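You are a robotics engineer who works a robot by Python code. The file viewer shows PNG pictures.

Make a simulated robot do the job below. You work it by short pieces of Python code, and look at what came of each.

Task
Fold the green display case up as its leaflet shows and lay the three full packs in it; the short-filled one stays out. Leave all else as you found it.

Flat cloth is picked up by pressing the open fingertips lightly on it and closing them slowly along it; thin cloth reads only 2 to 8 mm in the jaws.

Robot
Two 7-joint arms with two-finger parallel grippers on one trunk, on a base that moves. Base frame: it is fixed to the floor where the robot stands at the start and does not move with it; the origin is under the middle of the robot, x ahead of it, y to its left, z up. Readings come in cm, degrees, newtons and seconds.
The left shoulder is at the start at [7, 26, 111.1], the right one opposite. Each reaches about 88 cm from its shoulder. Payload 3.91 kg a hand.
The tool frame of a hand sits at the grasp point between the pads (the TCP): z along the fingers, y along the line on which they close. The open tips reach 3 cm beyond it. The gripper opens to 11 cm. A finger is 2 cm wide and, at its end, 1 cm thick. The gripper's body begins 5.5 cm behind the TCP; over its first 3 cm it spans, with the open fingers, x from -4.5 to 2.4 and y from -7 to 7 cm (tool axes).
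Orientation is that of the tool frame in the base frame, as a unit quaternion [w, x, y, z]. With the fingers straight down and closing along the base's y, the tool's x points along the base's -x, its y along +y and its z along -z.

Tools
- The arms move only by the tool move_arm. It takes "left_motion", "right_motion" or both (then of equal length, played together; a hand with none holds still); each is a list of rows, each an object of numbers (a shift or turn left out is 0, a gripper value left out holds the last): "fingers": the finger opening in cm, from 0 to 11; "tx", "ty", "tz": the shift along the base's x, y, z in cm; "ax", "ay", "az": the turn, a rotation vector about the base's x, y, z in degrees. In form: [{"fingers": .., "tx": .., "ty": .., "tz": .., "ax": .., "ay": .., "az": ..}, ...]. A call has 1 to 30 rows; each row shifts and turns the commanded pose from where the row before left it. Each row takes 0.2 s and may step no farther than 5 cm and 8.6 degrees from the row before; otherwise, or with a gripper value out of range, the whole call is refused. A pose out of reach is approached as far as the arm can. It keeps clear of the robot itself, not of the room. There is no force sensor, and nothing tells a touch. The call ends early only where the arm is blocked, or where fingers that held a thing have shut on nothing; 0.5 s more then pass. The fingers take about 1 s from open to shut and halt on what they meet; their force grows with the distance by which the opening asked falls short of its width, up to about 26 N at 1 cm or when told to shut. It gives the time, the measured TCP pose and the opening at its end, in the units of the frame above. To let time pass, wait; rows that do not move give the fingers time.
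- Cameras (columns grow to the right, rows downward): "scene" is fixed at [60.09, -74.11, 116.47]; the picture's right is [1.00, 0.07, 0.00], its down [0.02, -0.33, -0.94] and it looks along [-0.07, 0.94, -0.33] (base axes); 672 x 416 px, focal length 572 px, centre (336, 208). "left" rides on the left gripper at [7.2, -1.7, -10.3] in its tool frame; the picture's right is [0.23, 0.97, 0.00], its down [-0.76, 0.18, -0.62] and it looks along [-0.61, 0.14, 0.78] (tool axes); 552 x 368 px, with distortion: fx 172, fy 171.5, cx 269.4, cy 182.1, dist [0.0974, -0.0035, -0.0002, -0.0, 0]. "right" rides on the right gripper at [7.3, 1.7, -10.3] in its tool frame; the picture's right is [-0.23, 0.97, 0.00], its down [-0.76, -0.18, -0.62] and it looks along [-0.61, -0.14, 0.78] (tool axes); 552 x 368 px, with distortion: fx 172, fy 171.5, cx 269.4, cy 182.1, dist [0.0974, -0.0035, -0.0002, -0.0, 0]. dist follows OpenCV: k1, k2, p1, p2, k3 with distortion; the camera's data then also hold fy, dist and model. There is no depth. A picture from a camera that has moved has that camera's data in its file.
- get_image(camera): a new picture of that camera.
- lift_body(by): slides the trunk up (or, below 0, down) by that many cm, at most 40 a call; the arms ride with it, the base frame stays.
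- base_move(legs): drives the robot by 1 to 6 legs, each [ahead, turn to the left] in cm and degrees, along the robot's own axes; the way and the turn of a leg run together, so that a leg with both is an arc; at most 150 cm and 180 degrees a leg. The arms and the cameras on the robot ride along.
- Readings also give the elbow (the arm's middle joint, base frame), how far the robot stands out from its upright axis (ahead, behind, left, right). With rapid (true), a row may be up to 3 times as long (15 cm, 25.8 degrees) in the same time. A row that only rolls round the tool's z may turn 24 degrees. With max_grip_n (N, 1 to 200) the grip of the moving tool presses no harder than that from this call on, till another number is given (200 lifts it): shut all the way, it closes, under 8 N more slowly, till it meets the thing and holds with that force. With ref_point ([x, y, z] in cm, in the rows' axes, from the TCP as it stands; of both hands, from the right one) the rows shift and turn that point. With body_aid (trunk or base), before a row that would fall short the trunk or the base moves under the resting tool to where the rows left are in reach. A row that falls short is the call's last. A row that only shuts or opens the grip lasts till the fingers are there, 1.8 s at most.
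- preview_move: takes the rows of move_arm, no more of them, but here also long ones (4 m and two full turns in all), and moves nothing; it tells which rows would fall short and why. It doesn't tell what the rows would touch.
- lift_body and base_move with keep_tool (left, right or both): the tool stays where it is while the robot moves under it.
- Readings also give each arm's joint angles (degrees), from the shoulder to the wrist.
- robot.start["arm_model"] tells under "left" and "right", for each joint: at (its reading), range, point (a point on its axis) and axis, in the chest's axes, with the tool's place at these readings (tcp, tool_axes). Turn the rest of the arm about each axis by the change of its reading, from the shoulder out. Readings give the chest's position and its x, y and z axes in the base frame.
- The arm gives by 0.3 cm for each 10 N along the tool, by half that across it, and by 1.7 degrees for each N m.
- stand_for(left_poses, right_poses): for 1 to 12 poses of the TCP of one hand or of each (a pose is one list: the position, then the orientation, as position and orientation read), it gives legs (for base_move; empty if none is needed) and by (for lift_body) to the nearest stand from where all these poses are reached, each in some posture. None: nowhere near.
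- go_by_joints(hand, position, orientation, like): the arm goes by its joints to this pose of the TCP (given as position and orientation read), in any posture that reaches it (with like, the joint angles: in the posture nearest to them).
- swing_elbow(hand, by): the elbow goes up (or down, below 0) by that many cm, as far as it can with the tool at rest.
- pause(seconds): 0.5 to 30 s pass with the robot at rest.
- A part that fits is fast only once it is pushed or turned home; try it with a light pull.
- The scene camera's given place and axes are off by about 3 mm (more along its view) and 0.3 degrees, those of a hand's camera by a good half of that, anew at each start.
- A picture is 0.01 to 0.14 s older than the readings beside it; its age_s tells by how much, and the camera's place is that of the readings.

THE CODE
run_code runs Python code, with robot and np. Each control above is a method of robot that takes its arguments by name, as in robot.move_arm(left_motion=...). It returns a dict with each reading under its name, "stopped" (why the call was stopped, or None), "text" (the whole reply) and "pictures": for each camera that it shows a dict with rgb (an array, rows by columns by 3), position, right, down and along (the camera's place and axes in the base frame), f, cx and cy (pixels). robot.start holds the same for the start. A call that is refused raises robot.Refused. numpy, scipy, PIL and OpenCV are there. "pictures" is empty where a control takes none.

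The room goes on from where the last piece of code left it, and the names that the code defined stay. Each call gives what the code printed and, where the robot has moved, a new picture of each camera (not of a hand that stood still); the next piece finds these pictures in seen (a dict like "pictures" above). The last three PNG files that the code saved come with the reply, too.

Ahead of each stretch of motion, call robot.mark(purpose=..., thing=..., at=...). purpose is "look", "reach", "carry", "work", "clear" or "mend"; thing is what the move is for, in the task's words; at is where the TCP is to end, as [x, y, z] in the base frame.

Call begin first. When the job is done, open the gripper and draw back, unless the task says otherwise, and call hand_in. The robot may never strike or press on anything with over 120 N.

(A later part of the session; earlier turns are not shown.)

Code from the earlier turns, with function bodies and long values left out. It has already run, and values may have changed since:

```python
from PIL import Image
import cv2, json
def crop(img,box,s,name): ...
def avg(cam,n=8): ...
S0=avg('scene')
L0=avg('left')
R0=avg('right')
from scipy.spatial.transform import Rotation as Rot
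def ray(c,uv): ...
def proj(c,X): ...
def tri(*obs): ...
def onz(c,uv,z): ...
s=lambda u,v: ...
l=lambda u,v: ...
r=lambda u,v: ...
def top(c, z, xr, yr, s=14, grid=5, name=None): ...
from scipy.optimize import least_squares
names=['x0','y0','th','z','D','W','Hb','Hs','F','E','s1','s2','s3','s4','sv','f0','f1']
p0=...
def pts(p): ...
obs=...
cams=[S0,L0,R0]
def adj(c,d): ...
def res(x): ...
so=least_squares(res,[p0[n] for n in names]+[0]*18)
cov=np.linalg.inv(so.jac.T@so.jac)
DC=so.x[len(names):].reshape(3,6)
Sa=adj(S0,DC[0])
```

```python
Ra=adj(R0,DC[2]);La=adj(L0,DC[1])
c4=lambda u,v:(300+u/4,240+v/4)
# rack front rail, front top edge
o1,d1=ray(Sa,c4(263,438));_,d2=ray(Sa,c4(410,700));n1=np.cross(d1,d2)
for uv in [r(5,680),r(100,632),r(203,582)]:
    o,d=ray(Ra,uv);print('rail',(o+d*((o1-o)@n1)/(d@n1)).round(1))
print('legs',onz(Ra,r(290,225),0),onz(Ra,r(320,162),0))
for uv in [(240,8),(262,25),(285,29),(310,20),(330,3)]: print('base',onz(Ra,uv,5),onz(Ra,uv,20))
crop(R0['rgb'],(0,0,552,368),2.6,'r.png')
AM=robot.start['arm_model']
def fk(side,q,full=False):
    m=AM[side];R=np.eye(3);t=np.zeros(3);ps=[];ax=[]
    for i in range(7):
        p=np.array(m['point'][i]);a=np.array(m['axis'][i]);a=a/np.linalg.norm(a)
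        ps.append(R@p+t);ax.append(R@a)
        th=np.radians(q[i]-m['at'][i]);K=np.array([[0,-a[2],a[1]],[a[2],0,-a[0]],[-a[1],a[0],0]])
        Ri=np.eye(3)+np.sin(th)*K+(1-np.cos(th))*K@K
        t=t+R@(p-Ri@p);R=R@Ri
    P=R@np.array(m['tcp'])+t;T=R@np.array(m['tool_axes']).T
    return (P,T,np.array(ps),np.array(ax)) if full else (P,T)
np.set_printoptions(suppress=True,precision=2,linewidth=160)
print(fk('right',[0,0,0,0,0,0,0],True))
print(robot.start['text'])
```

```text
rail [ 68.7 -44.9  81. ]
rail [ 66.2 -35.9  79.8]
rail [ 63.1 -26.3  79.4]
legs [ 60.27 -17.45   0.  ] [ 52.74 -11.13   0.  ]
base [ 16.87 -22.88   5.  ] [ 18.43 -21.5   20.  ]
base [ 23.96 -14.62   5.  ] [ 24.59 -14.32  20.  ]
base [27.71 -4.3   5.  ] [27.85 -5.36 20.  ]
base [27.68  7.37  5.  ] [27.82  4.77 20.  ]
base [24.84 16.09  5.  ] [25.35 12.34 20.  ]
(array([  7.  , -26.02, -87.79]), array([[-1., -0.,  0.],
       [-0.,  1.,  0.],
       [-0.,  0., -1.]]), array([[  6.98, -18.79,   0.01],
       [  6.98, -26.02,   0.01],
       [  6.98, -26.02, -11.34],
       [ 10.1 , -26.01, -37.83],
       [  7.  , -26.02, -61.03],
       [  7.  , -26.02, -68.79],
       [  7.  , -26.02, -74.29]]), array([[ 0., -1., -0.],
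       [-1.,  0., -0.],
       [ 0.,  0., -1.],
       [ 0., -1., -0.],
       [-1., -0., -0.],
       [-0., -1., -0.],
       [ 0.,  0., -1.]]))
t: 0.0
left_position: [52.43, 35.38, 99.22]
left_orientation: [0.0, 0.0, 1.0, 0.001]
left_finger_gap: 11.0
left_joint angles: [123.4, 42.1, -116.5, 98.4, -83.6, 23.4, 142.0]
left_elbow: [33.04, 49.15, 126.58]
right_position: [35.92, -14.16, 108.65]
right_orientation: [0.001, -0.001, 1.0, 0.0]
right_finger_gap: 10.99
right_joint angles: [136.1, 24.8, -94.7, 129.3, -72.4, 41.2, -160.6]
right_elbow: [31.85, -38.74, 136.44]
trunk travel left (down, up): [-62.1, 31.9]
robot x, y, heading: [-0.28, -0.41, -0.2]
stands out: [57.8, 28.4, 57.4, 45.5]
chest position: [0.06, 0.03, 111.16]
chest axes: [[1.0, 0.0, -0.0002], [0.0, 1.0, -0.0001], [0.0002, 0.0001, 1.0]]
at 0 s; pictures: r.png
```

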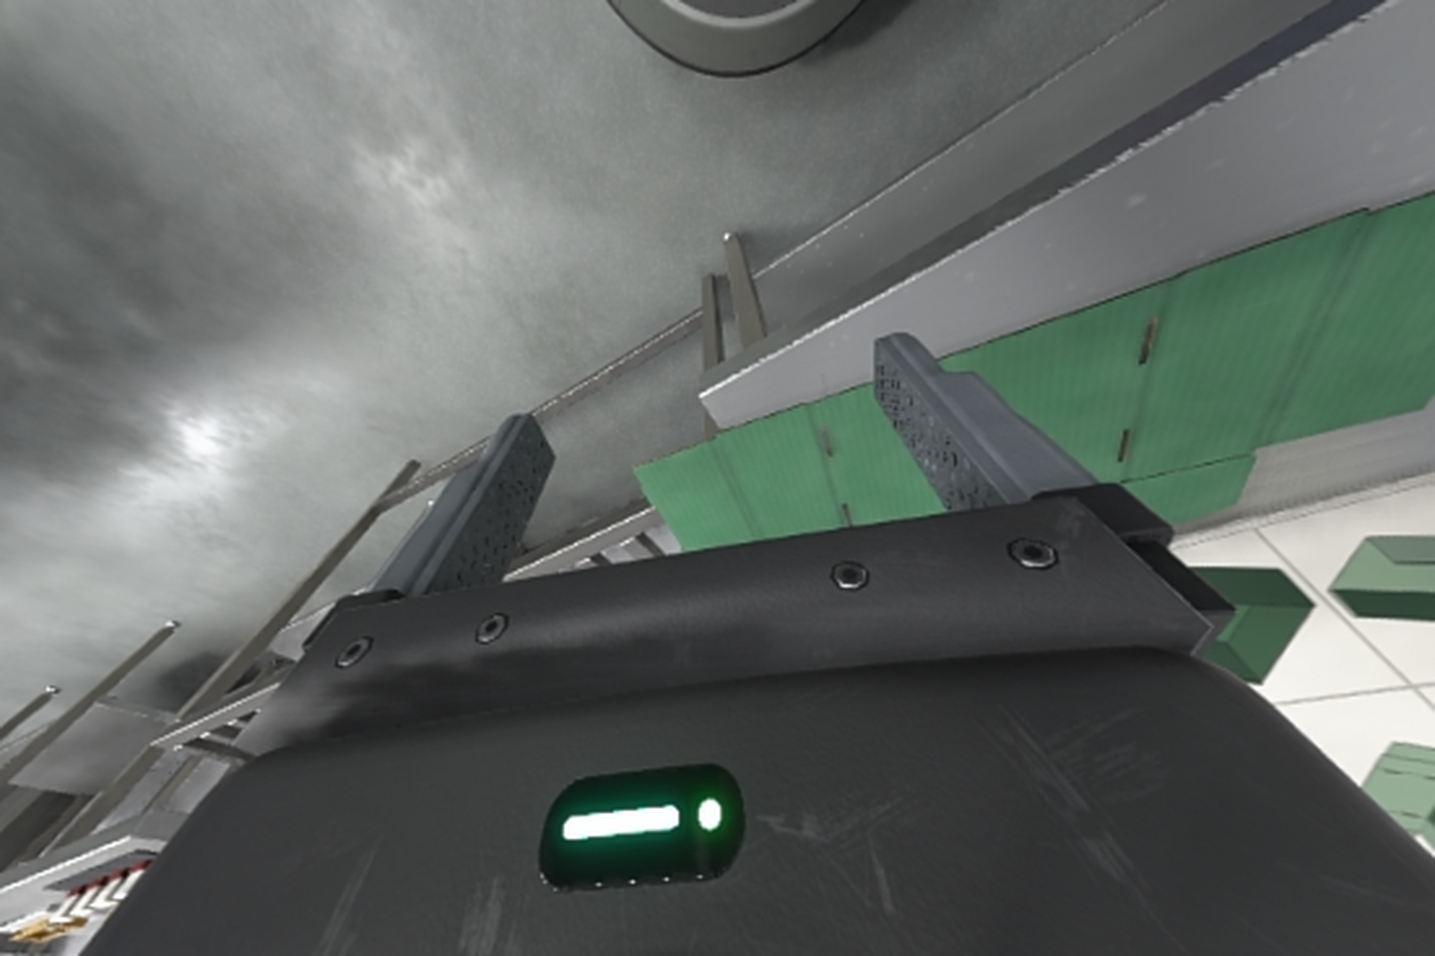

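```python
def Rx(a):return Rot.from_euler('x',a,degrees=True).as_matrix()
def Ry(a):return Rot.from_euler('y',a,degrees=True).as_matrix()
def Rz(a):return Rot.from_euler('z',a,degrees=True).as_matrix()
def rv(R):return np.degrees(Rot.from_matrix(R).as_rotvec())
DOWN=np.diag([-1.,1,-1])
BO=np.array([66.4,7.05,85.19]);BR=Rz(8.92)
def W_(p,R=None):
    P=BO+BR@np.asarray(p,float)
    return P if R is None else (P,BR@R)
def ik(side,P,T,q0,stand,it=60,null=0.02):
    C=Rz(stand[2]);P=C.T@(P-np.array([stand[0],stand[1],stand[3]]));T=C.T@T
    rg=np.array(AM[side]['range']);q=np.array(q0,float);mid=rg.mean(1);hw=(rg[:,1]-rg[:,0])/2
    for k in range(it):
        p,R,ps,ax=fk(side,q,True)
        e=np.r_[P-p,20*Rot.from_matrix(T@R.T).as_rotvec()]
        if np.linalg.norm(e)<0.02 and k>3:break
        J=np.vstack([np.cross(ax,p-ps).T,20*ax.T])
        n=np.linalg.norm(e);e2=e*min(1,8/n)
        w=np.ones(7)
        for rep in range(3):
            Jw=J*w;Ji=Jw.T@np.linalg.inv(Jw@Jw.T+0.5*np.eye(6))
            g=-((q-mid)/hw)**7*null*3*w*(k<8)
            dq=np.degrees(Ji@e2+(np.eye(7)-Ji@Jw)@g)
            bad=((q+dq>rg[:,1])&(q>rg[:,1]-0.01))|((q+dq<rg[:,0])&(q<rg[:,0]+0.01))
            if not bad.any():break
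            w[bad]=0
        q=np.clip(q+dq,rg[:,0],rg[:,1])
    return q,np.linalg.norm(e),(C@ps.T).T+np.array([stand[0],stand[1],stand[3]])
def lerp(A,B,n):
    d=Rot.from_matrix(B[1]@A[1].T).as_rotvec()
    return [(A[0]+(B[0]-A[0])*t,Rot.from_rotvec(d*t).as_matrix()@A[1]) for t in np.linspace(0,1,n+1)[1:]]
def pose(rd,side):
    q=rd[side+'_orientation'];return np.array(rd[side+'_position'],float),Rot.from_quat([q[1],q[2],q[3],q[0]]).as_matrix()
EH=11.8
def earpose(beta,eps,s_tip=3.0,ue=5.0,phi=0,flip=1,off=0):
    Rb=Ry(-beta);Re=Rb@Rx(-eps);f=np.radians(phi)
    z=np.array([-np.sin(f),np.cos(f),0]);x=flip*np.array([np.cos(f),np.sin(f),0]);T=np.c_[x,np.cross(z,x),z]
    p=np.array([0,-EH,0])+Re@(np.array([ue,-s_tip,off])-3*z)
    return W_(p,Re@T)
def trial(side,keys,stand,q0,start=None,pr=True):
    q=np.array(q0,float);C=Rz(stand[2]);p,R=fk(side,q);A=(C@p+[stand[0],stand[1],stand[3]],C@R);worst=0
    for K in keys:
        n=max(2,int(np.linalg.norm(rv(K[1]@A[1].T))/8),int(np.linalg.norm(K[0]-A[0])/4));em=0
        for P,T in lerp(A,K,n):
            q,e,ps=ik(side,P,T,q,stand);em=max(em,e)
        if pr:print('  ',K[0].round(1),q.round(0),'err',round(e,2),round(em,2),'elbow',ps[3].round(0),'j5',ps[4].round(0))
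        A=K;worst=max(worst,em)
    return q,worst
qR0=robot.start['right_joint angles'];qL0=robot.start['left_joint angles']
for stand in [(11,1,9,111),(12,-6,18,111)]:
  for flip,phi in[(1,0),(1,20),(-1,30)]:
    print(stand,flip,phi)
    trial('right',[earpose(b,e,phi=phi,flip=flip) for b,e in[(0,15),(45,5),(90,0),(120,0),(90,0),(90,45),(90,90),(90,120)]],stand,qR0)
```

```text
(11, 1, 9, 111) 1 0
   [74.1 -9.6 86.7] [  99.    3. -147.  113.  -84. -115. -172.] err 30.62 40.88 elbow [ 59. -18. 114.] j5 [55. -6. 95.]
   [ 72.3 -10.   89.1] [  92.    1. -147.   85.  -84. -115. -172.] err 37.02 37.02 elbow [ 59. -17. 110.] j5 [63. -3. 91.]
   [ 69.2 -10.5  90.2] [  59.   -9. -147.    2.  -84. -115. -172.] err 40.08 40.08 elbow [ 51. -12.  90.] j5 [71. -6. 79.]
   [ 66.7 -10.9  89.5] [  60.   -6. -147.    2.  -84. -115. -172.] err 45.12 45.12 elbow [ 52. -13.  90.] j5 [72. -9. 80.]
   [ 69.2 -10.5  90.2] [  59.   -9. -147.    2.  -84. -115. -172.] err 40.08 43.31 elbow [ 51. -12.  90.] j5 [71. -6. 79.]
   [64.7 -9.5 90.2] [  52.   -6. -147.    2.  -84. -115. -172.] err 42.23 42.23 elbow [ 49. -14.  86.] j5 [68. -9. 73.]
   [62.3 -5.5 90.2] [  46.   -8. -147.    2.  -84. -115. -172.] err 47.16 47.16 elbow [ 46. -13.  83.] j5 [63. -8. 69.]
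   [62.6 -2.4 90.2] [  43.  -10. -147.    2.  -84. -115. -172.] err 51.28 51.28 elbow [ 44. -12.  82.] j5 [60. -6. 67.]
(11, 1, 9, 111) 1 20
   [75.1 -9.2 86.7] [  84.   19. -119.   31.  -54.   99.  -72.] err 0.0 0.01 elbow [ 59. -28. 105.] j5 [ 81. -23.  98.]
   [73.  -9.7 89.8] [  78.   38.  -84.   63.  -58.   62. -105.] err 0.0 0.0 elbow [ 56. -40. 105.] j5 [ 77. -29. 102.]
   [ 69.1 -10.4  91.2] [  71.   53.  -76.   91.  -39.   42. -127.] err 0.0 0.0 elbow [ 50. -48. 104.] j5 [ 69. -33. 103.]
   [ 66.2 -10.8  90.4] [  65.   61.  -77.  106.  -23.   29. -149.] err 0.0 0.0 elbow [ 46. -52. 103.] j5 [ 62. -35. 100.]
   [ 69.1 -10.4  91.2] [  72.   53.  -78.   92.  -37.   42. -126.] err 0.0 0.0 elbow [ 50. -48. 104.] j5 [ 68. -33. 103.]
   [64.8 -9.3 91.2] [  54.   62.  -70.  131.  -14.  -25. -103.] err 0.0 0.0 elbow [ 44. -53. 100.] j5 [ 53. -31.  99.]
   [62.5 -5.5 91.2] [ 20.  -0. -11. 141. -82. -99. -91.] err 0.01 0.02 elbow [ 37. -21.  76.] j5 [ 47. -16.  97.]
   [62.8 -2.5 91.2] [  23.   -5.  -15.  133.  -84. -115.  -77.] err 6.56 6.56 elbow [ 39. -17.  78.] j5 [ 50. -11.  98.]
(11, 1, 9, 111) -1 30
   [75.5 -8.9 86.6] [  71.   16. -103.   16.   29.  115. -172.] err 0.21 5.53 elbow [ 58. -26.  98.] j5 [ 80. -25.  90.]
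   [73.3 -9.5 90.1] [  83.   26. -136.   39.   84.   80. -172.] err 0.11 0.11 elbow [ 58. -32. 105.] j5 [ 79. -30.  93.]
   [ 69.1 -10.1  91.7] [  63.   21.  -55.   36.   84.  115. -172.] err 12.23 13.54 elbow [ 57. -33. 101.] j5 [ 79. -28.  94.]
   [ 65.9 -10.6  90.8] [  77.   29.  -93.   46.   84.  115. -172.] err 22.57 22.57 elbow [ 58. -34. 103.] j5 [ 79. -26.  97.]
   [ 69.1 -10.1  91.7] [  63.   21.  -55.   36.   84.  115. -172.] err 12.23 19.27 elbow [ 57. -33. 101.] j5 [ 79. -28.  94.]
   [64.9 -9.1 91.7] [  58.   23.  -28.   35.   84.  115. -172.] err 32.43 32.43 elbow [ 55. -33.  95.] j5 [ 78. -32.  91.]
   [62.7 -5.5 91.7] [  38.   10.   28.   38.   84.  115. -172.] err 48.55 48.55 elbow [ 46. -29.  82.] j5 [ 67. -34.  74.]
   [63.  -2.6 91.7] [  15.   -7.   14.   45.   84.  115. -172.] err 51.48 56.66 elbow [ 34. -17.  76.] j5 [ 52. -15.  61.]
(12, -6, 18, 111) 1 0
   [74.1 -9.6 86.7] [  99.    7. -147.  117.  -84. -115. -172.] err 29.13 40.82 elbow [ 63. -20. 114.] j5 [56. -8. 95.]
   [ 72.3 -10.   89.1] [  95.    5. -147.   94.  -84. -115. -172.] err 36.96 36.96 elbow [ 63. -18. 111.] j5 [63. -5. 92.]
   [ 69.2 -10.5  90.2] [  57.   -6. -147.    2.  -84. -115. -172.] err 40.56 40.56 elbow [ 53. -14.  88.] j5 [73. -6. 77.]
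   [ 66.7 -10.9  89.5] [  58.   -3. -147.    2.  -84. -115. -172.] err 46.26 46.26 elbow [ 54. -15.  89.] j5 [74. -9. 78.]
   [ 69.2 -10.5  90.2] [  57.   -6. -147.    2.  -84. -115. -172.] err 40.56 44.24 elbow [ 53. -14.  88.] j5 [73. -6. 77.]
   [64.7 -9.5 90.2] [  50.   -4. -147.    2.  -84. -115. -172.] err 43.24 43.24 elbow [ 51. -16.  85.] j5 [69. -9. 71.]
   [62.3 -5.5 90.2] [  44.   -7. -147.    2.  -84. -115. -172.] err 48.39 48.39 elbow [ 48. -15.  82.] j5 [64. -8. 67.]
   [62.6 -2.4 90.2] [  41.  -10. -147.    2.  -84. -115. -172.] err 52.53 52.53 elbow [ 46. -14.  82.] j5 [61. -6. 65.]
(12, -6, 18, 111) 1 20
   [75.1 -9.2 86.7] [ 76.  32. -86.  46. -78.  70. -83.] err 0.0 0.0 elbow [ 63. -35. 103.] j5 [ 84. -26.  99.]
   [73.  -9.7 89.8] [ 64.  48. -62.  80. -58.  46. -95.] err 0.0 0.0 elbow [ 59. -46. 100.] j5 [ 77. -32. 101.]
   [ 69.1 -10.4  91.2] [  57.   59.  -60.  103.  -40.   29. -122.] err 0.0 0.0 elbow [ 55. -52. 101.] j5 [ 70. -34. 102.]
   [ 66.2 -10.8  90.4] [  49.   65.  -60.  116.  -24.   16. -147.] err 0.0 0.0 elbow [ 51. -56. 100.] j5 [ 64. -36.  99.]
   [ 69.1 -10.4  91.2] [  58.   59.  -61.  103.  -39.   30. -122.] err 0.0 0.0 elbow [ 55. -52. 101.] j5 [ 70. -34. 102.]
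   [64.8 -9.3 91.2] [  41.   61.  -57.  138.  -16.  -40. -104.] err 0.0 0.0 elbow [ 51. -54.  97.] j5 [ 55. -31.  99.]
   [62.5 -5.5 91.2] [  27.   13.  -35.  140.  -60. -115.  -84.] err 0.01 0.07 elbow [ 47. -29.  79.] j5 [ 49. -15.  97.]
   [62.8 -2.5 91.2] [  20.   -9.   -9.  136.  -84. -115.  -80.] err 9.05 9.05 elbow [ 40. -18.  77.] j5 [ 51. -14.  97.]
(12, -6, 18, 111) -1 30
   [75.5 -8.9 86.6] [  75.   32. -115.   46.   43.   91. -162.] err 0.0 5.64 elbow [ 63. -36. 101.] j5 [ 82. -28.  90.]
   [73.3 -9.5 90.1] [  87.   29. -147.   46.   84.   70. -172.] err 3.0 3.0 elbow [ 64. -34. 107.] j5 [ 83. -31.  94.]
   [ 69.1 -10.1  91.7] [  94.   24. -147.   39.   84.   82. -172.] err 16.82 16.82 elbow [ 65. -31. 111.] j5 [ 86. -26. 102.]
   [ 65.9 -10.6  90.8] [  94.   17. -147.   31.   84.   90. -172.] err 26.63 26.63 elbow [ 65. -26. 111.] j5 [ 86. -20. 105.]
   [ 69.1 -10.1  91.7] [  94.   24. -147.   39.   84.   82. -172.] err 16.82 23.37 elbow [ 65. -31. 111.] j5 [ 86. -26. 102.]
   [64.9 -9.1 91.7] [  85.   23. -147.   27.   84.   72. -172.] err 24.4 24.4 elbow [ 64. -31. 106.] j5 [ 86. -29.  97.]
   [62.7 -5.5 91.7] [  96.  -18. -147.    2.   84.  113.  -74.] err 33.32 33.32 elbow [ 56.  -5. 112.] j5 [ 75.   8. 116.]
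   [63.  -2.6 91.7] [  88.   -8. -147.    2.   84.  115.  -48.] err 29.43 29.81 elbow [ 60. -11. 107.] j5 [ 81.  -1. 108.]
at 0 s; pictures: none, as the robot has not moved
```

```python
robot.mark(purpose='reach',thing='green display case',at=[49.7,-3.7,108.6])
rd=robot.base_move(legs=[[11.5,14]],keep_tool='left')
print(rd['text'])
```

```text
t: 3.3
left_position: [52.64, 35.46, 99.06]
left_orientation: [0.0, -0.001, 1.0, 0.001]
left_finger_gap: 11.0
left_joint angles: [121.6, 32.6, -108.0, 113.3, -79.3, 24.0, 155.0]
left_elbow: [35.68, 52.69, 128.09]
right_position: [49.93, -3.8, 108.65]
right_orientation: [-0.001, -0.121, 0.993, 0.001]
right_finger_gap: 10.99
right_joint angles: [135.8, 24.9, -94.5, 129.4, -72.6, 41.2, -160.6]
right_elbow: [51.93, -29.17, 136.57]
trunk travel left (down, up): [-62.2, 31.8]
robot x, y, heading: [11.22, 1.47, 14.3]
stands out: [52.9, 28.4, 51.2, 45.5]
chest position: [11.51, 1.49, 111.27]
chest axes: [[0.9708, 0.2399, -0.0003], [-0.2399, 0.9708, -0.0001], [0.0003, 0.0002, 1.0]]
at 3 s; pictures: scene, right
```

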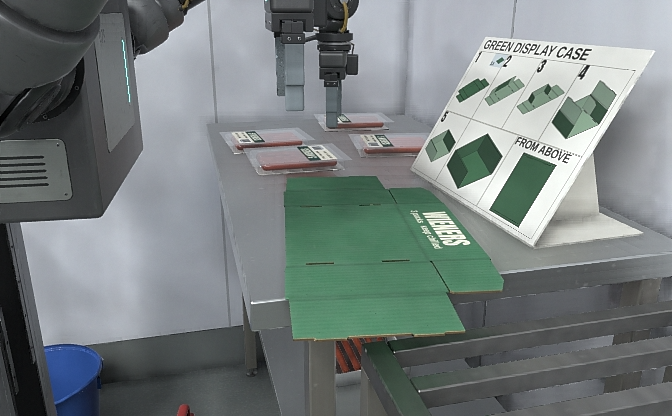

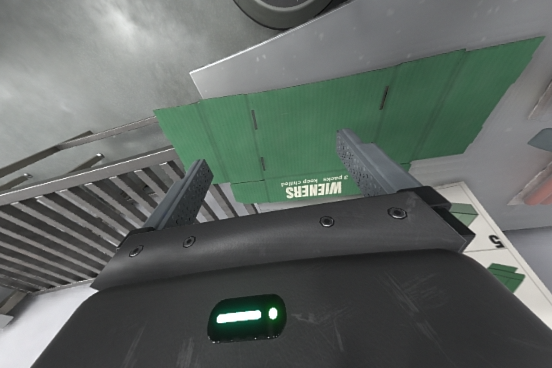

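```python
from scipy.interpolate import PchipInterpolator
def fix(c,cam):
    if cam=='scene':return adj(c,DC[0])
    i=1 if cam=='left' else 2;c0=cams[i]
    A=np.c_[c['right'],c['down'],c['along']]@np.c_[c0['right'],c0['down'],c0['along']].T
    return adj(c,np.r_[A@DC[i][:3],A@DC[i][3:]])
def look(cam,n=3):return fix(avg(cam,n),cam)
def inB(c):
    c=dict(c);c['position']=BR.T@(c['position']-BO)
    for k in('right','down','along'):c[k]=BR.T@c[k]
    return c
R1=look('right',6);S1=look('scene',4)
top(inB(R1),0.15,(-26,12),(-36,36),20,grid=2,name='t1.png')
top(inB(S1),0.15,(-26,12),(-36,36),20,grid=2,name='t2.png')
top(inB(R1),-5.2,(-26,25),(-60,10),18,grid=5,name='t3.png')
CMD={h:pose(rd,h) for h in('left','right')};FING={'left':11.,'right':11.};LAST=rd
def stand():
    c=LAST['chest position'];a=LAST['chest axes'][0];return (c[0],c[1],np.degrees(np.arctan2(a[1],a[0])),c[2])
def path(h,keys,step=3.5,ang=7.5,n=None,ease=True,start=None):
    # keys: (P,T,fingers)
    K=[start or (CMD[h][0],CMD[h][1],FING[h])]
    for k in keys:K.append((np.array(k[0],float),k[1],k[2] if len(k)>2 and k[2] is not None else K[-1][2]))
    d=[max(np.linalg.norm(b[0]-a[0])/step,np.linalg.norm(rv(b[1]@a[1].T))/ang,abs(b[2]-a[2])/2.5,0.05) for a,b in zip(K,K[1:])]
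    t=np.r_[0,np.cumsum(d)];ip=PchipInterpolator(t,np.array([k[0] for k in K]))
    m=int(np.ceil(t[-1]*1.05))+(2 if ease and t[-1]>2 else 0);m=max(m,n or 1)
    w=np.ones(m)
    if ease and m>=5:w[[0,-1]]=0.35;w[[1,-2]]=0.7
    ts=np.cumsum(w)/w.sum()*t[-1];out=[]
    for x in ts:
        i=min(np.searchsorted(t,x,side='right')-1,len(K)-2);f=(x-t[i])/d[i]
        T=Rot.from_rotvec(Rot.from_matrix(K[i+1][1]@K[i][1].T).as_rotvec()*f).as_matrix()@K[i][1]
        out.append((ip(x),T,K[i][2]+(K[i+1][2]-K[i][2])*f))
    return out
def rows(h,pl):
    P,T=CMD[h];out=[]
    for p,t,f in pl:
        d=p-P;a=rv(t@T.T);out.append(dict(tx=float(d[0]),ty=float(d[1]),tz=float(d[2]),ax=float(a[0]),ay=float(a[1]),az=float(a[2]),fingers=float(np.clip(f,0,11))));P,T=p,t
    return out
def plan(left=None,right=None,**kw):
    ks={h:k for h,k in(('left',left),('right',right)) if k}
    n=max(len(path(h,k,**kw)) for h,k in ks.items());kw['n']=n
    return {h:path(h,k,**kw) for h,k in ks.items()}
def report(rd,hs=('left','right')):
    print('t',rd['t'],'stopped:',rd['stopped'],'chest z',rd['chest position'][2])
    for h in hs:
        P,T=pose(rd,h)
        print(' ',h,'tcp',P,'tipB',BR.T@(P+3*T[:,2]-BO),'errB',BR.T@(P-CMD[h][0]),'rot',BR.T@rv(T@CMD[h][1].T),'gap',rd[h+'_finger_gap'],'q',np.round(rd[h+'_joint angles']),'elb',np.round(rd[h+'_elbow']))
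def play(pl,quiet=False,**kw):
    global LAST
    n=len(next(iter(pl.values())))
    for i in range(0,n,30):
        rd=robot.move_arm(**{h+'_motion':rows(h,p[i:i+30]) for h,p in pl.items()},**kw);LAST=rd
        for h,p in pl.items():
            e=p[i:i+30][-1];CMD[h]=(e[0],e[1]);FING[h]=e[2]
        if rd['stopped']:
            report(rd);print(rd['text'])
            for h in pl:CMD[h]=pose(rd,h)
            raise RuntimeError('stopped')
    if not quiet:report(rd,list(pl))
    return rd
def go(left=None,right=None,grip=None,quiet=False,**kw):
    return play(plan(left,right,**kw),quiet,**({'max_grip_n':grip} if grip else {}))
def pv(left=None,right=None,**kw):
    pl=plan(left,right,**kw);n=len(next(iter(pl.values())))
    idx=np.unique(np.linspace(0,n-1,min(n,30)).round().astype(int))
    rd=robot.preview_move(**{h+'_motion':rows(h,[p[i] for i in idx]) for h,p in pl.items()});print(n,'rows:',rd['text'][:900]);return rd
def tipB(p,R=DOWN,f=None):
    P,T=W_(p,R);return (P-3*T[:,2],T,f)
print(stand())
E0=earpose(0,12,phi=20,s_tip=3)
pre=(E0[0]+BR@np.array([2.5,-7.5,0]),E0[1],3)
mid=(np.array([70,-20,98.]),lerp(CMD['right'],E0,10)[6][1],5)
keys=[mid,pre,E0]+[earpose(b,e,phi=20) for b,e in[(30,8),(60,3),(90,0),(115,0)]]
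trial('right',keys,stand(),LAST['right_joint angles'])
x=pv(right=keys);print(x.keys())
trial('left',[tipB([-8,2,2])],stand(),LAST['left_joint angles'])
pv(left=[tipB([-8,2,2])]);
```

```text
(11.51, 1.49, np.float64(13.88060544018339), 111.27)
   [ 70. -20.  98.] [  98.   44. -130.   61.   38.  114.  -28.] err 0.0 3.26 elbow [ 58. -39. 113.] j5 [ 79. -33. 104.]
   [ 78.7 -16.3  86.4] [  75.   37. -110.   34.    5.  103.  -21.] err 0.0 0.0 elbow [ 59. -35. 102.] j5 [ 81. -34.  93.]
   [75.1 -9.3 86.4] [  79.   40. -114.   57.    6.   84.  -19.] err 0.0 0.0 elbow [ 59. -37. 104.] j5 [ 78. -29.  93.]
   [73.9 -9.6 88.9] [  90.   46. -127.   73.   16.   69.  -41.] err 0.0 0.0 elbow [ 58. -40. 109.] j5 [ 75. -31.  97.]
   [71.8 -9.9 90.6] [  99.   51. -135.   86.   17.   57.  -72.] err 0.0 0.0 elbow [ 56. -43. 113.] j5 [ 72. -32.  99.]
   [ 69.1 -10.4  91.2] [ 104.   57. -136.   99.   10.   43. -107.] err 0.0 0.0 elbow [ 53. -47. 114.] j5 [ 68. -34. 101.]
   [ 66.6 -10.8  90.7] [ 100.   65. -131.  109.    6.   31. -135.] err 0.0 0.0 elbow [ 50. -50. 112.] j5 [ 63. -35. 100.]
45 rows: right hand would fall short: row 7, 8, 9, 10, 11, 12, 13, 14, 15, 16, 17, 18, 19, 20, 21 (row 7: joint 3, 7 at its end (1 is at the shoulder); short by 0.9 cm and 4.0 degrees; another posture of the arm reaches the last pose; with body_aid the robot looks for a place from which the rows are in reach)
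dict_keys(['stopped', 'text', 'right hand would fall short', 'pictures'])
   [58.2  7.8 90.2] [102.  -8. -96.  82. -84.  15. 172.] err 1.66 1.66 elbow [ 49.  29. 119.] j5 [ 58.   7. 117.]
11 rows: left hand would fall short: row 6, 7, 8, 9, 10 (row 6: joint 5, 7 at its end (1 is at the shoulder); short by 1.8 cm and 1.0 degrees; another posture of the arm reaches the last pose; with body_aid the robot looks for a place from which the rows are in reach)
at 3 s; pictures: scene, t1.png, t2.png, t3.png
```

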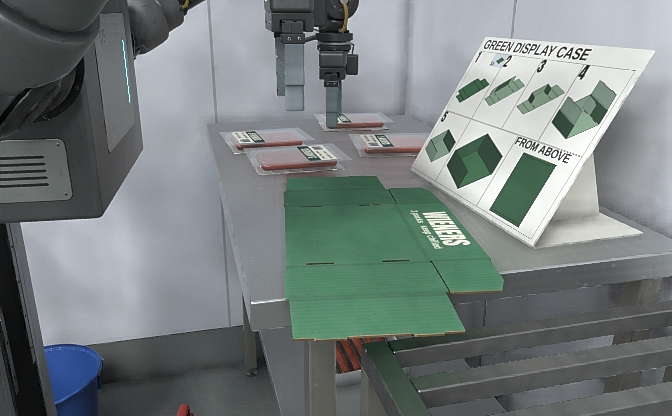

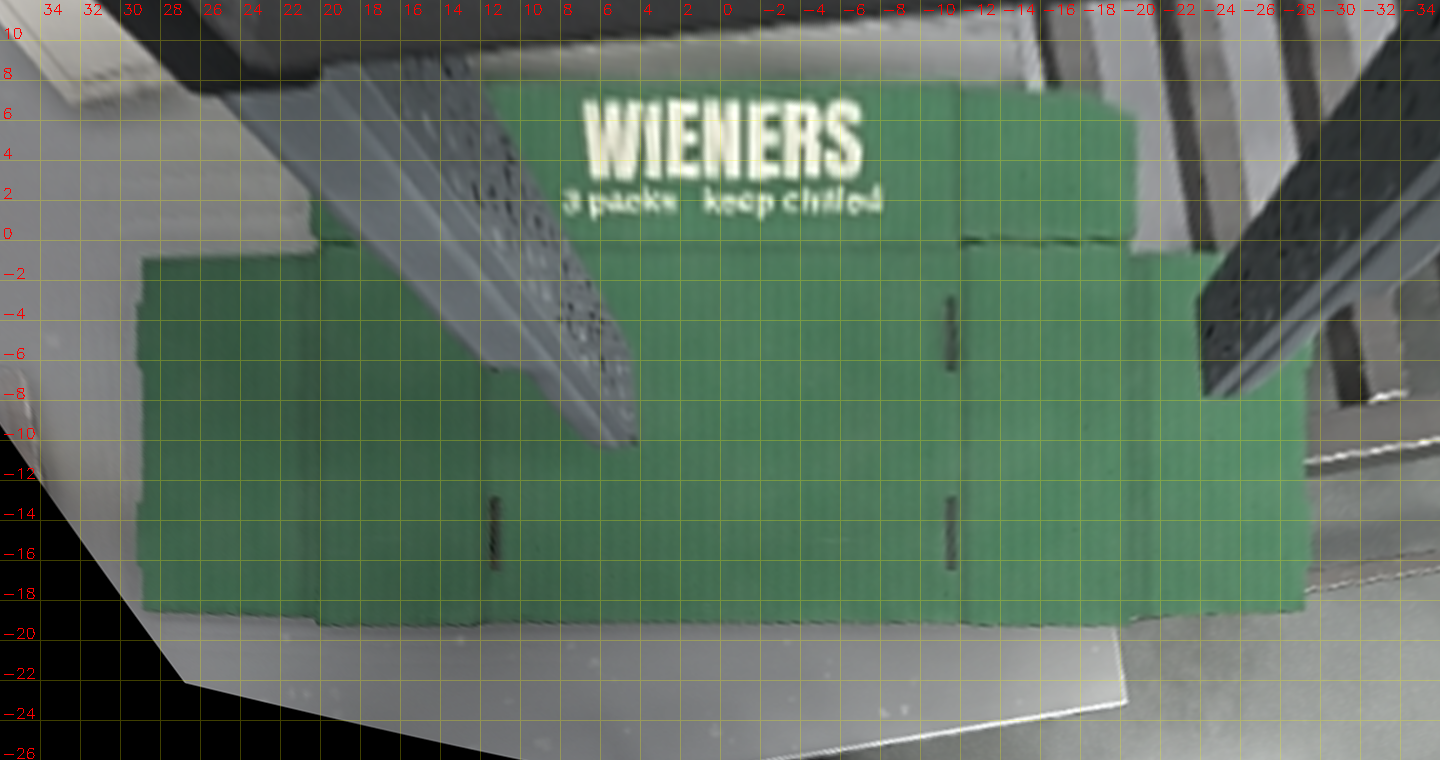

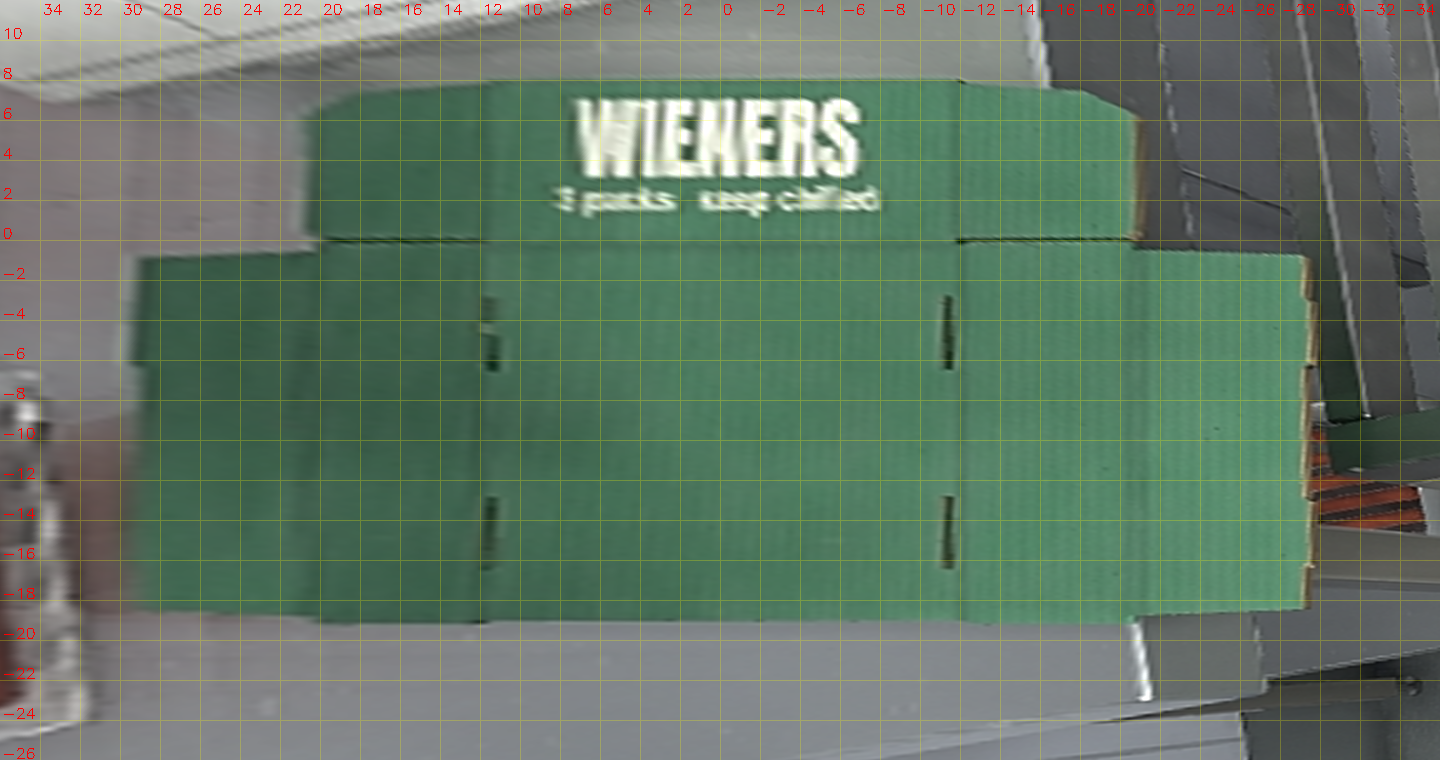

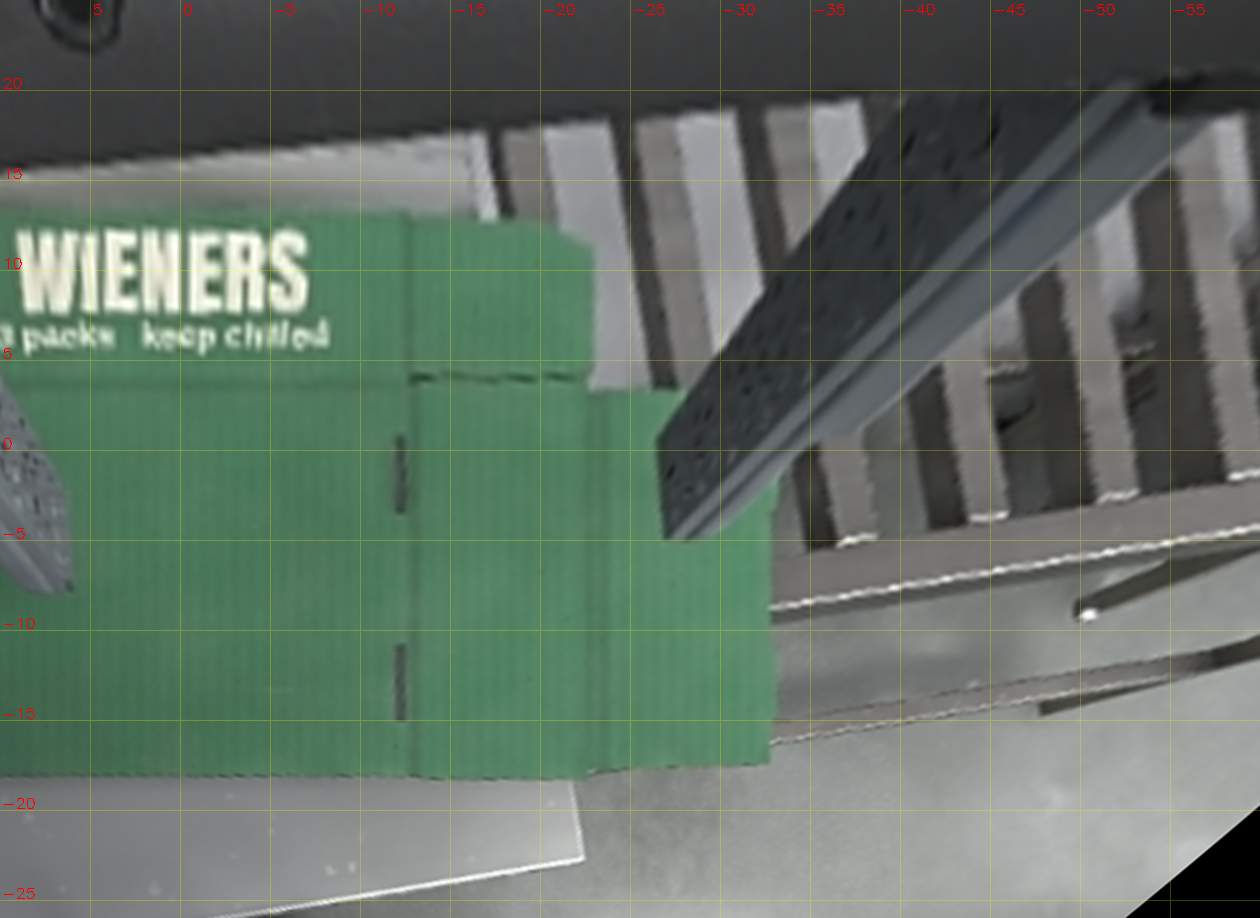

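```python
print(onz(inB(S1),c4(263,438),-5.2),onz(inB(S1),c4(410,700),-5.2))
HB=np.array([-0.25,0,0.08])
def earpose(beta,eps,s_tip=5.0,ue=5.45,phi=20,off=0,f=None):
    Re=Ry(-beta)@Rx(-eps);a=np.radians(phi)
    z=np.array([-np.sin(a),np.cos(a),0]);x=np.array([np.cos(a),np.sin(a),0]);T=np.c_[x,np.cross(z,x),z]
    p=HB+np.array([0,-EH,0])+Re@(np.array([ue,-s_tip,off-0.08])-3*z)
    return W_(p,Re@T)+(f,)
def sh(K,d,f=None):return (K[0]+BR@np.array(d,float),K[1],f if f is not None else (K[2] if len(K)>2 else None))
def swing(TA,TB,roll_hint,t,tr=None):
    # tool z goes by the shortest arc, the rest is a roll about tool z
    za,zb=TA[:,2],TB[:,2];ax=np.cross(za,zb);an=np.arctan2(np.linalg.norm(ax),za@zb);ax=ax/max(np.linalg.norm(ax),1e-9)
    M=(Rot.from_rotvec(ax*an).as_matrix()@TA).T@TB;ro=np.degrees(np.arctan2(M[1,0],M[0,0]))
    ro+=360*round((roll_hint-ro)/360)
    return Rot.from_rotvec(ax*an*t).as_matrix()@TA@Rz(ro*(t if tr is None else tr))
E0=earpose(0,13);Ein=sh(E0,[0,0,-0.9],2.6);pre=sh(Ein,[1.5,-5.5,0.2],2.6)
A=CMD['right'];ctrl=np.array([70,-22,106.])
kR=[((1-t)**2*A[0]+2*t*(1-t)*ctrl+t*t*pre[0],swing(A[1],E0[1],160,t),11-8.4*t) for t in np.linspace(0,1,7)[1:]]
rest=[Ein,E0]+[earpose(b,e) for b,e in[(30,8),(60,3),(90,0),(115,0)]]
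trial('right',kR+rest,stand(),LAST['right_joint angles'])
pv(right=kR+rest)
kL=[tipB([-8.5,8,7],Rz(22)@DOWN,9),tipB([-8,0,1.2],Rz(30)@DOWN,8)]
trial('left',kL,stand(),LAST['left_joint angles'])
pv(left=kL,right=kR);
```

```text
[-10.2  -23.47  -5.2 ] [ -8.25 -34.82  -5.2 ]
   [ 56.3  -9.2 107.3] [ 133.   41. -103.  123.  -71.   40. -153.] err 0.0 0.0 elbow [ 52. -39. 132.] j5 [ 54. -15. 132.]
   [ 62.  -13.3 105. ] [ 128.   50. -110.  111.  -68.   43. -144.] err 0.0 0.0 elbow [ 52. -43. 127.] j5 [ 62. -22. 128.]
   [ 67.  -16.  101.7] [ 119.   53. -112.   96.  -66.   51. -132.] err 0.0 0.0 elbow [ 53. -45. 122.] j5 [ 69. -28. 123.]
   [ 71.3 -17.5  97.5] [ 108.   51. -114.   78.  -65.   64. -119.] err 0.0 0.0 elbow [ 56. -43. 118.] j5 [ 76. -31. 116.]
   [ 74.9 -17.6  92.4] [  98.   40. -123.   55.  -63.   85. -107.] err 0.0 0.0 elbow [ 59. -37. 114.] j5 [ 81. -31. 108.]
   [ 77.9 -16.4  86.3] [  81.   29. -128.   26.  -42.  111.  -69.] err 0.01 0.01 elbow [ 61. -30. 104.] j5 [ 83. -30.  96.]
   [ 75.6 -11.2  86.1] [  83.   31. -116.   41.  -55.   95.  -75.] err 0.0 0.0 elbow [ 61. -31. 106.] j5 [ 82. -26.  97.]
   [ 75.6 -11.2  87. ] [  84.   33. -114.   43.  -54.   94.  -73.] err 0.0 0.0 elbow [ 61. -32. 106.] j5 [ 82. -26.  98.]
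   [ 74.2 -11.5  89.4] [ 80.  46. -91.  64. -55.  69. -91.] err 0.0 0.0 elbow [ 58. -40. 106.] j5 [ 79. -30. 102.]
   [ 72.1 -11.9  91. ] [  76.   56.  -84.   82.  -44.   56. -106.] err 0.0 0.0 elbow [ 54. -45. 106.] j5 [ 74. -33. 103.]
   [ 69.3 -12.4  91.7] [  73.   64.  -82.   97.  -32.   44. -124.] err 0.0 0.0 elbow [ 50. -49. 106.] j5 [ 68. -35. 103.]
   [ 66.6 -12.8  91.2] [  68.   71.  -83.  109.  -19.   33. -143.] err 0.0 0.0 elbow [ 47. -53. 106.] j5 [ 63. -36. 101.]
47 rows: every row is in reach
   [56.8 13.6 95.2] [ 112.   -6. -107.   74.  -84.   37.  172.] err 6.75 6.75 elbow [ 48.  30. 124.] j5 [ 62.  12. 121.]
   [58.5  5.8 89.4] [ 105.  -23. -120.   45.  -84.   45.  172.] err 7.43 7.43 elbow [ 48.  19. 118.] j5 [ 65.   3. 115.]
28 rows: left hand would fall short: row 7, 8, 9, 10, 11, 12, 13, 14, 15, 16, 17, 18, 19, 20, 21, 22, 23, 24, 25, 26, 27 (row 7: joint 5, 7 at its end (1 is at the shoulder); short by 0.7 cm and 1.0 degrees; another posture of the arm reaches the last pose; with body_aid the robot looks for a place from which the rows are in reach)
at 3 s; pictures: scene
```

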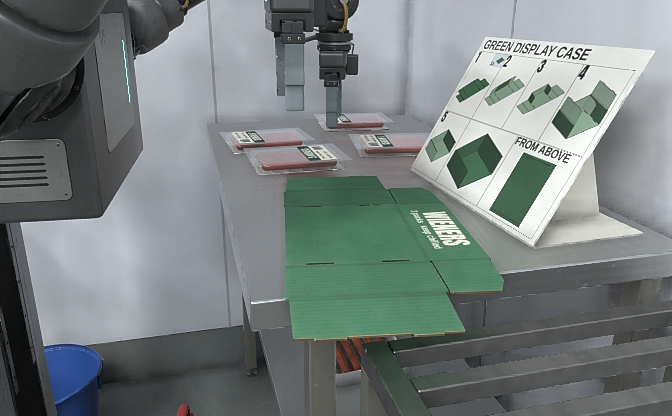

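```python
kL=[tipB([-8.5,9,7],Rz(-22)@DOWN,9),tipB([-8,1,1.2],Rz(-28)@DOWN,8)]
x=pv(left=kL,right=kR)
if 'every row' in x['text']:
    robot.mark(purpose='reach',thing='green display case: base panel and right ear',at=pre[0].round(1).tolist())
    go(left=kL,right=kR)
```

```text
28 rows: every row is in reach
t 9.5 stopped: None chest z 111.26
  left tcp [58.41  6.45 89.58] tipB [-8.    0.66  1.39] errB [ 0.01 -0.35  0.19] rot [ 0.18  0.18 -0.03] gap 8.1 q [ 112.  -11. -112.   89.  -64.   22.  158.] elb [ 48.  27. 124.]
  right tcp [ 77.81 -16.5   86.08] tipB [  6.59 -22.29   0.25] errB [-0.11 -0.1  -0.17] rot [-0.07  0.12  0.01] gap 2.61 q [  82.   30. -126.   28.  -40.  110.  -67.] elb [ 61. -30. 104.]
at 9 s; pictures: scene, right, left
```

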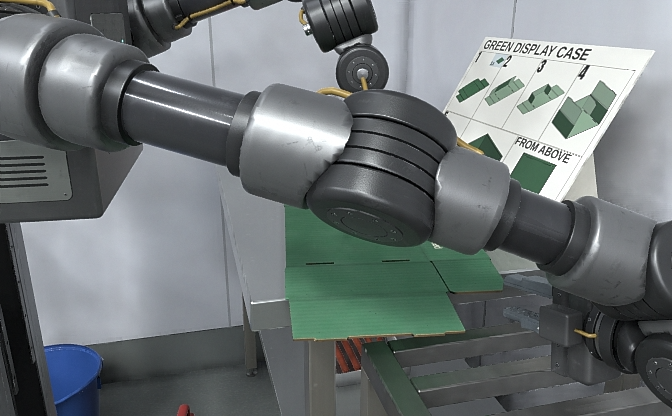

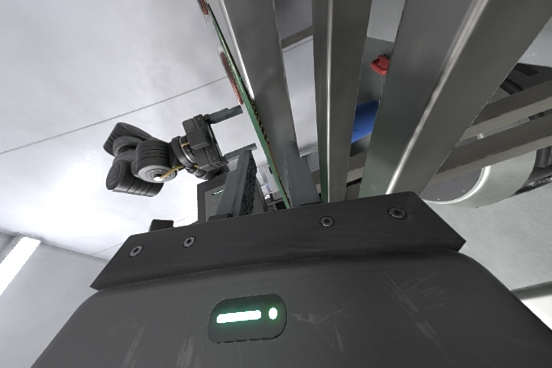

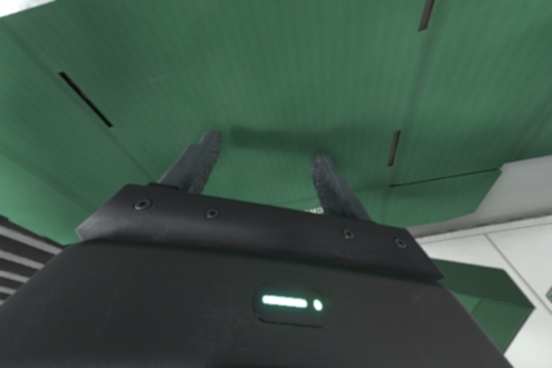

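```python
def case(beta=0,eR=0,eL=0,wR=0,wL=0,fR=0,fL=0):
    polys={'base':np.array([[-0.25,12.05,0],[-0.25,-12.05,0],[-19.05,-12.05,0],[-19.05,12.05,0]])}
    Rb=Ry(-beta);h=np.array([-0.25,0,0])
    polys['back']=np.array([[0,11.8,0],[8.2,11.8,0],[8.2,-11.8,0],[0,-11.8,0]])@Rb.T+h
    for sg,e,w,f,nm in((-1,eR,wR,fR,'R'),(1,eL,wL,fL,'L')):
        m=np.array([1,sg,1]);E=np.array([[0.35,0,0],[8.1,0,0],[7.6,6.4,0],[6.4,8.7,0],[0.4,8.7,0]])@Rx(e).T+[0,11.8,0]
        polys['ear'+nm]=(E*m)@Rb.T+h
        o=np.array([0,12.05,0]);o1=o+Rx(w)@[0,8.3,0];o2=o1+Rx(w+f/2)@[0,0.7,0]
        polys['wall'+nm]=np.array([o+[-0.1,0,0],o1+[-0.1,0,0],o1+[-19.15,0,0],o+[-19.15,0,0]])*m
        polys['flap'+nm]=(np.array([[-0.55,0,0],[-0.85,8,0],[-18.4,8,0],[-18.75,0,0]])@Rx(w+f).T+o2)*m
        for k,(a,b) in enumerate(((-16.42,-12.81),(-6.43,-2.84))):polys['slot%s%d'%(nm,k)]=np.array([[a,11.38,0.15],[b,11.38,0.15]])*m
    return polys
def over(c,polys,name,box=None,s=2.5,gain=1.0):
    box=box or (0,0,c['rgb'].shape[1],c['rgb'].shape[0])
    im=Image.fromarray(np.clip(c['rgb']*float(gain),0,255).astype(np.uint8)).crop(box);im=np.array(im.resize((int(im.width*s),int(im.height*s)),Image.BICUBIC));cb=inB(c)
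    for k,p in polys.items():
        col={'b':(255,255,0),'e':(255,0,255),'w':(0,255,255),'f':(255,128,0),'s':(255,0,0)}.get(k[0],(255,255,255))
        for a,b in zip(p,np.roll(p,-1,0)):
            for q in proj(cb,np.linspace(a,b,max(2,int(np.linalg.norm(a-b)/0.7)))):
                if np.isfinite(q).all() and np.abs(q).max()<3000:cv2.circle(im,(int((q[0]-box[0])*s),int((q[1]-box[1])*s)),1,col,-1)
    Image.fromarray(im).save(name)
L2=look('left');R2=look('right')
over(L2,case(),'l.png');over(R2,case(),'r.png',(170,0,370,230),5)
top(inB(L2),0.15,(-22,4),(-22,22),30,grid=2,name='t1.png');
```

```text
at 9 s; pictures: l.png, r.png, t1.png
```

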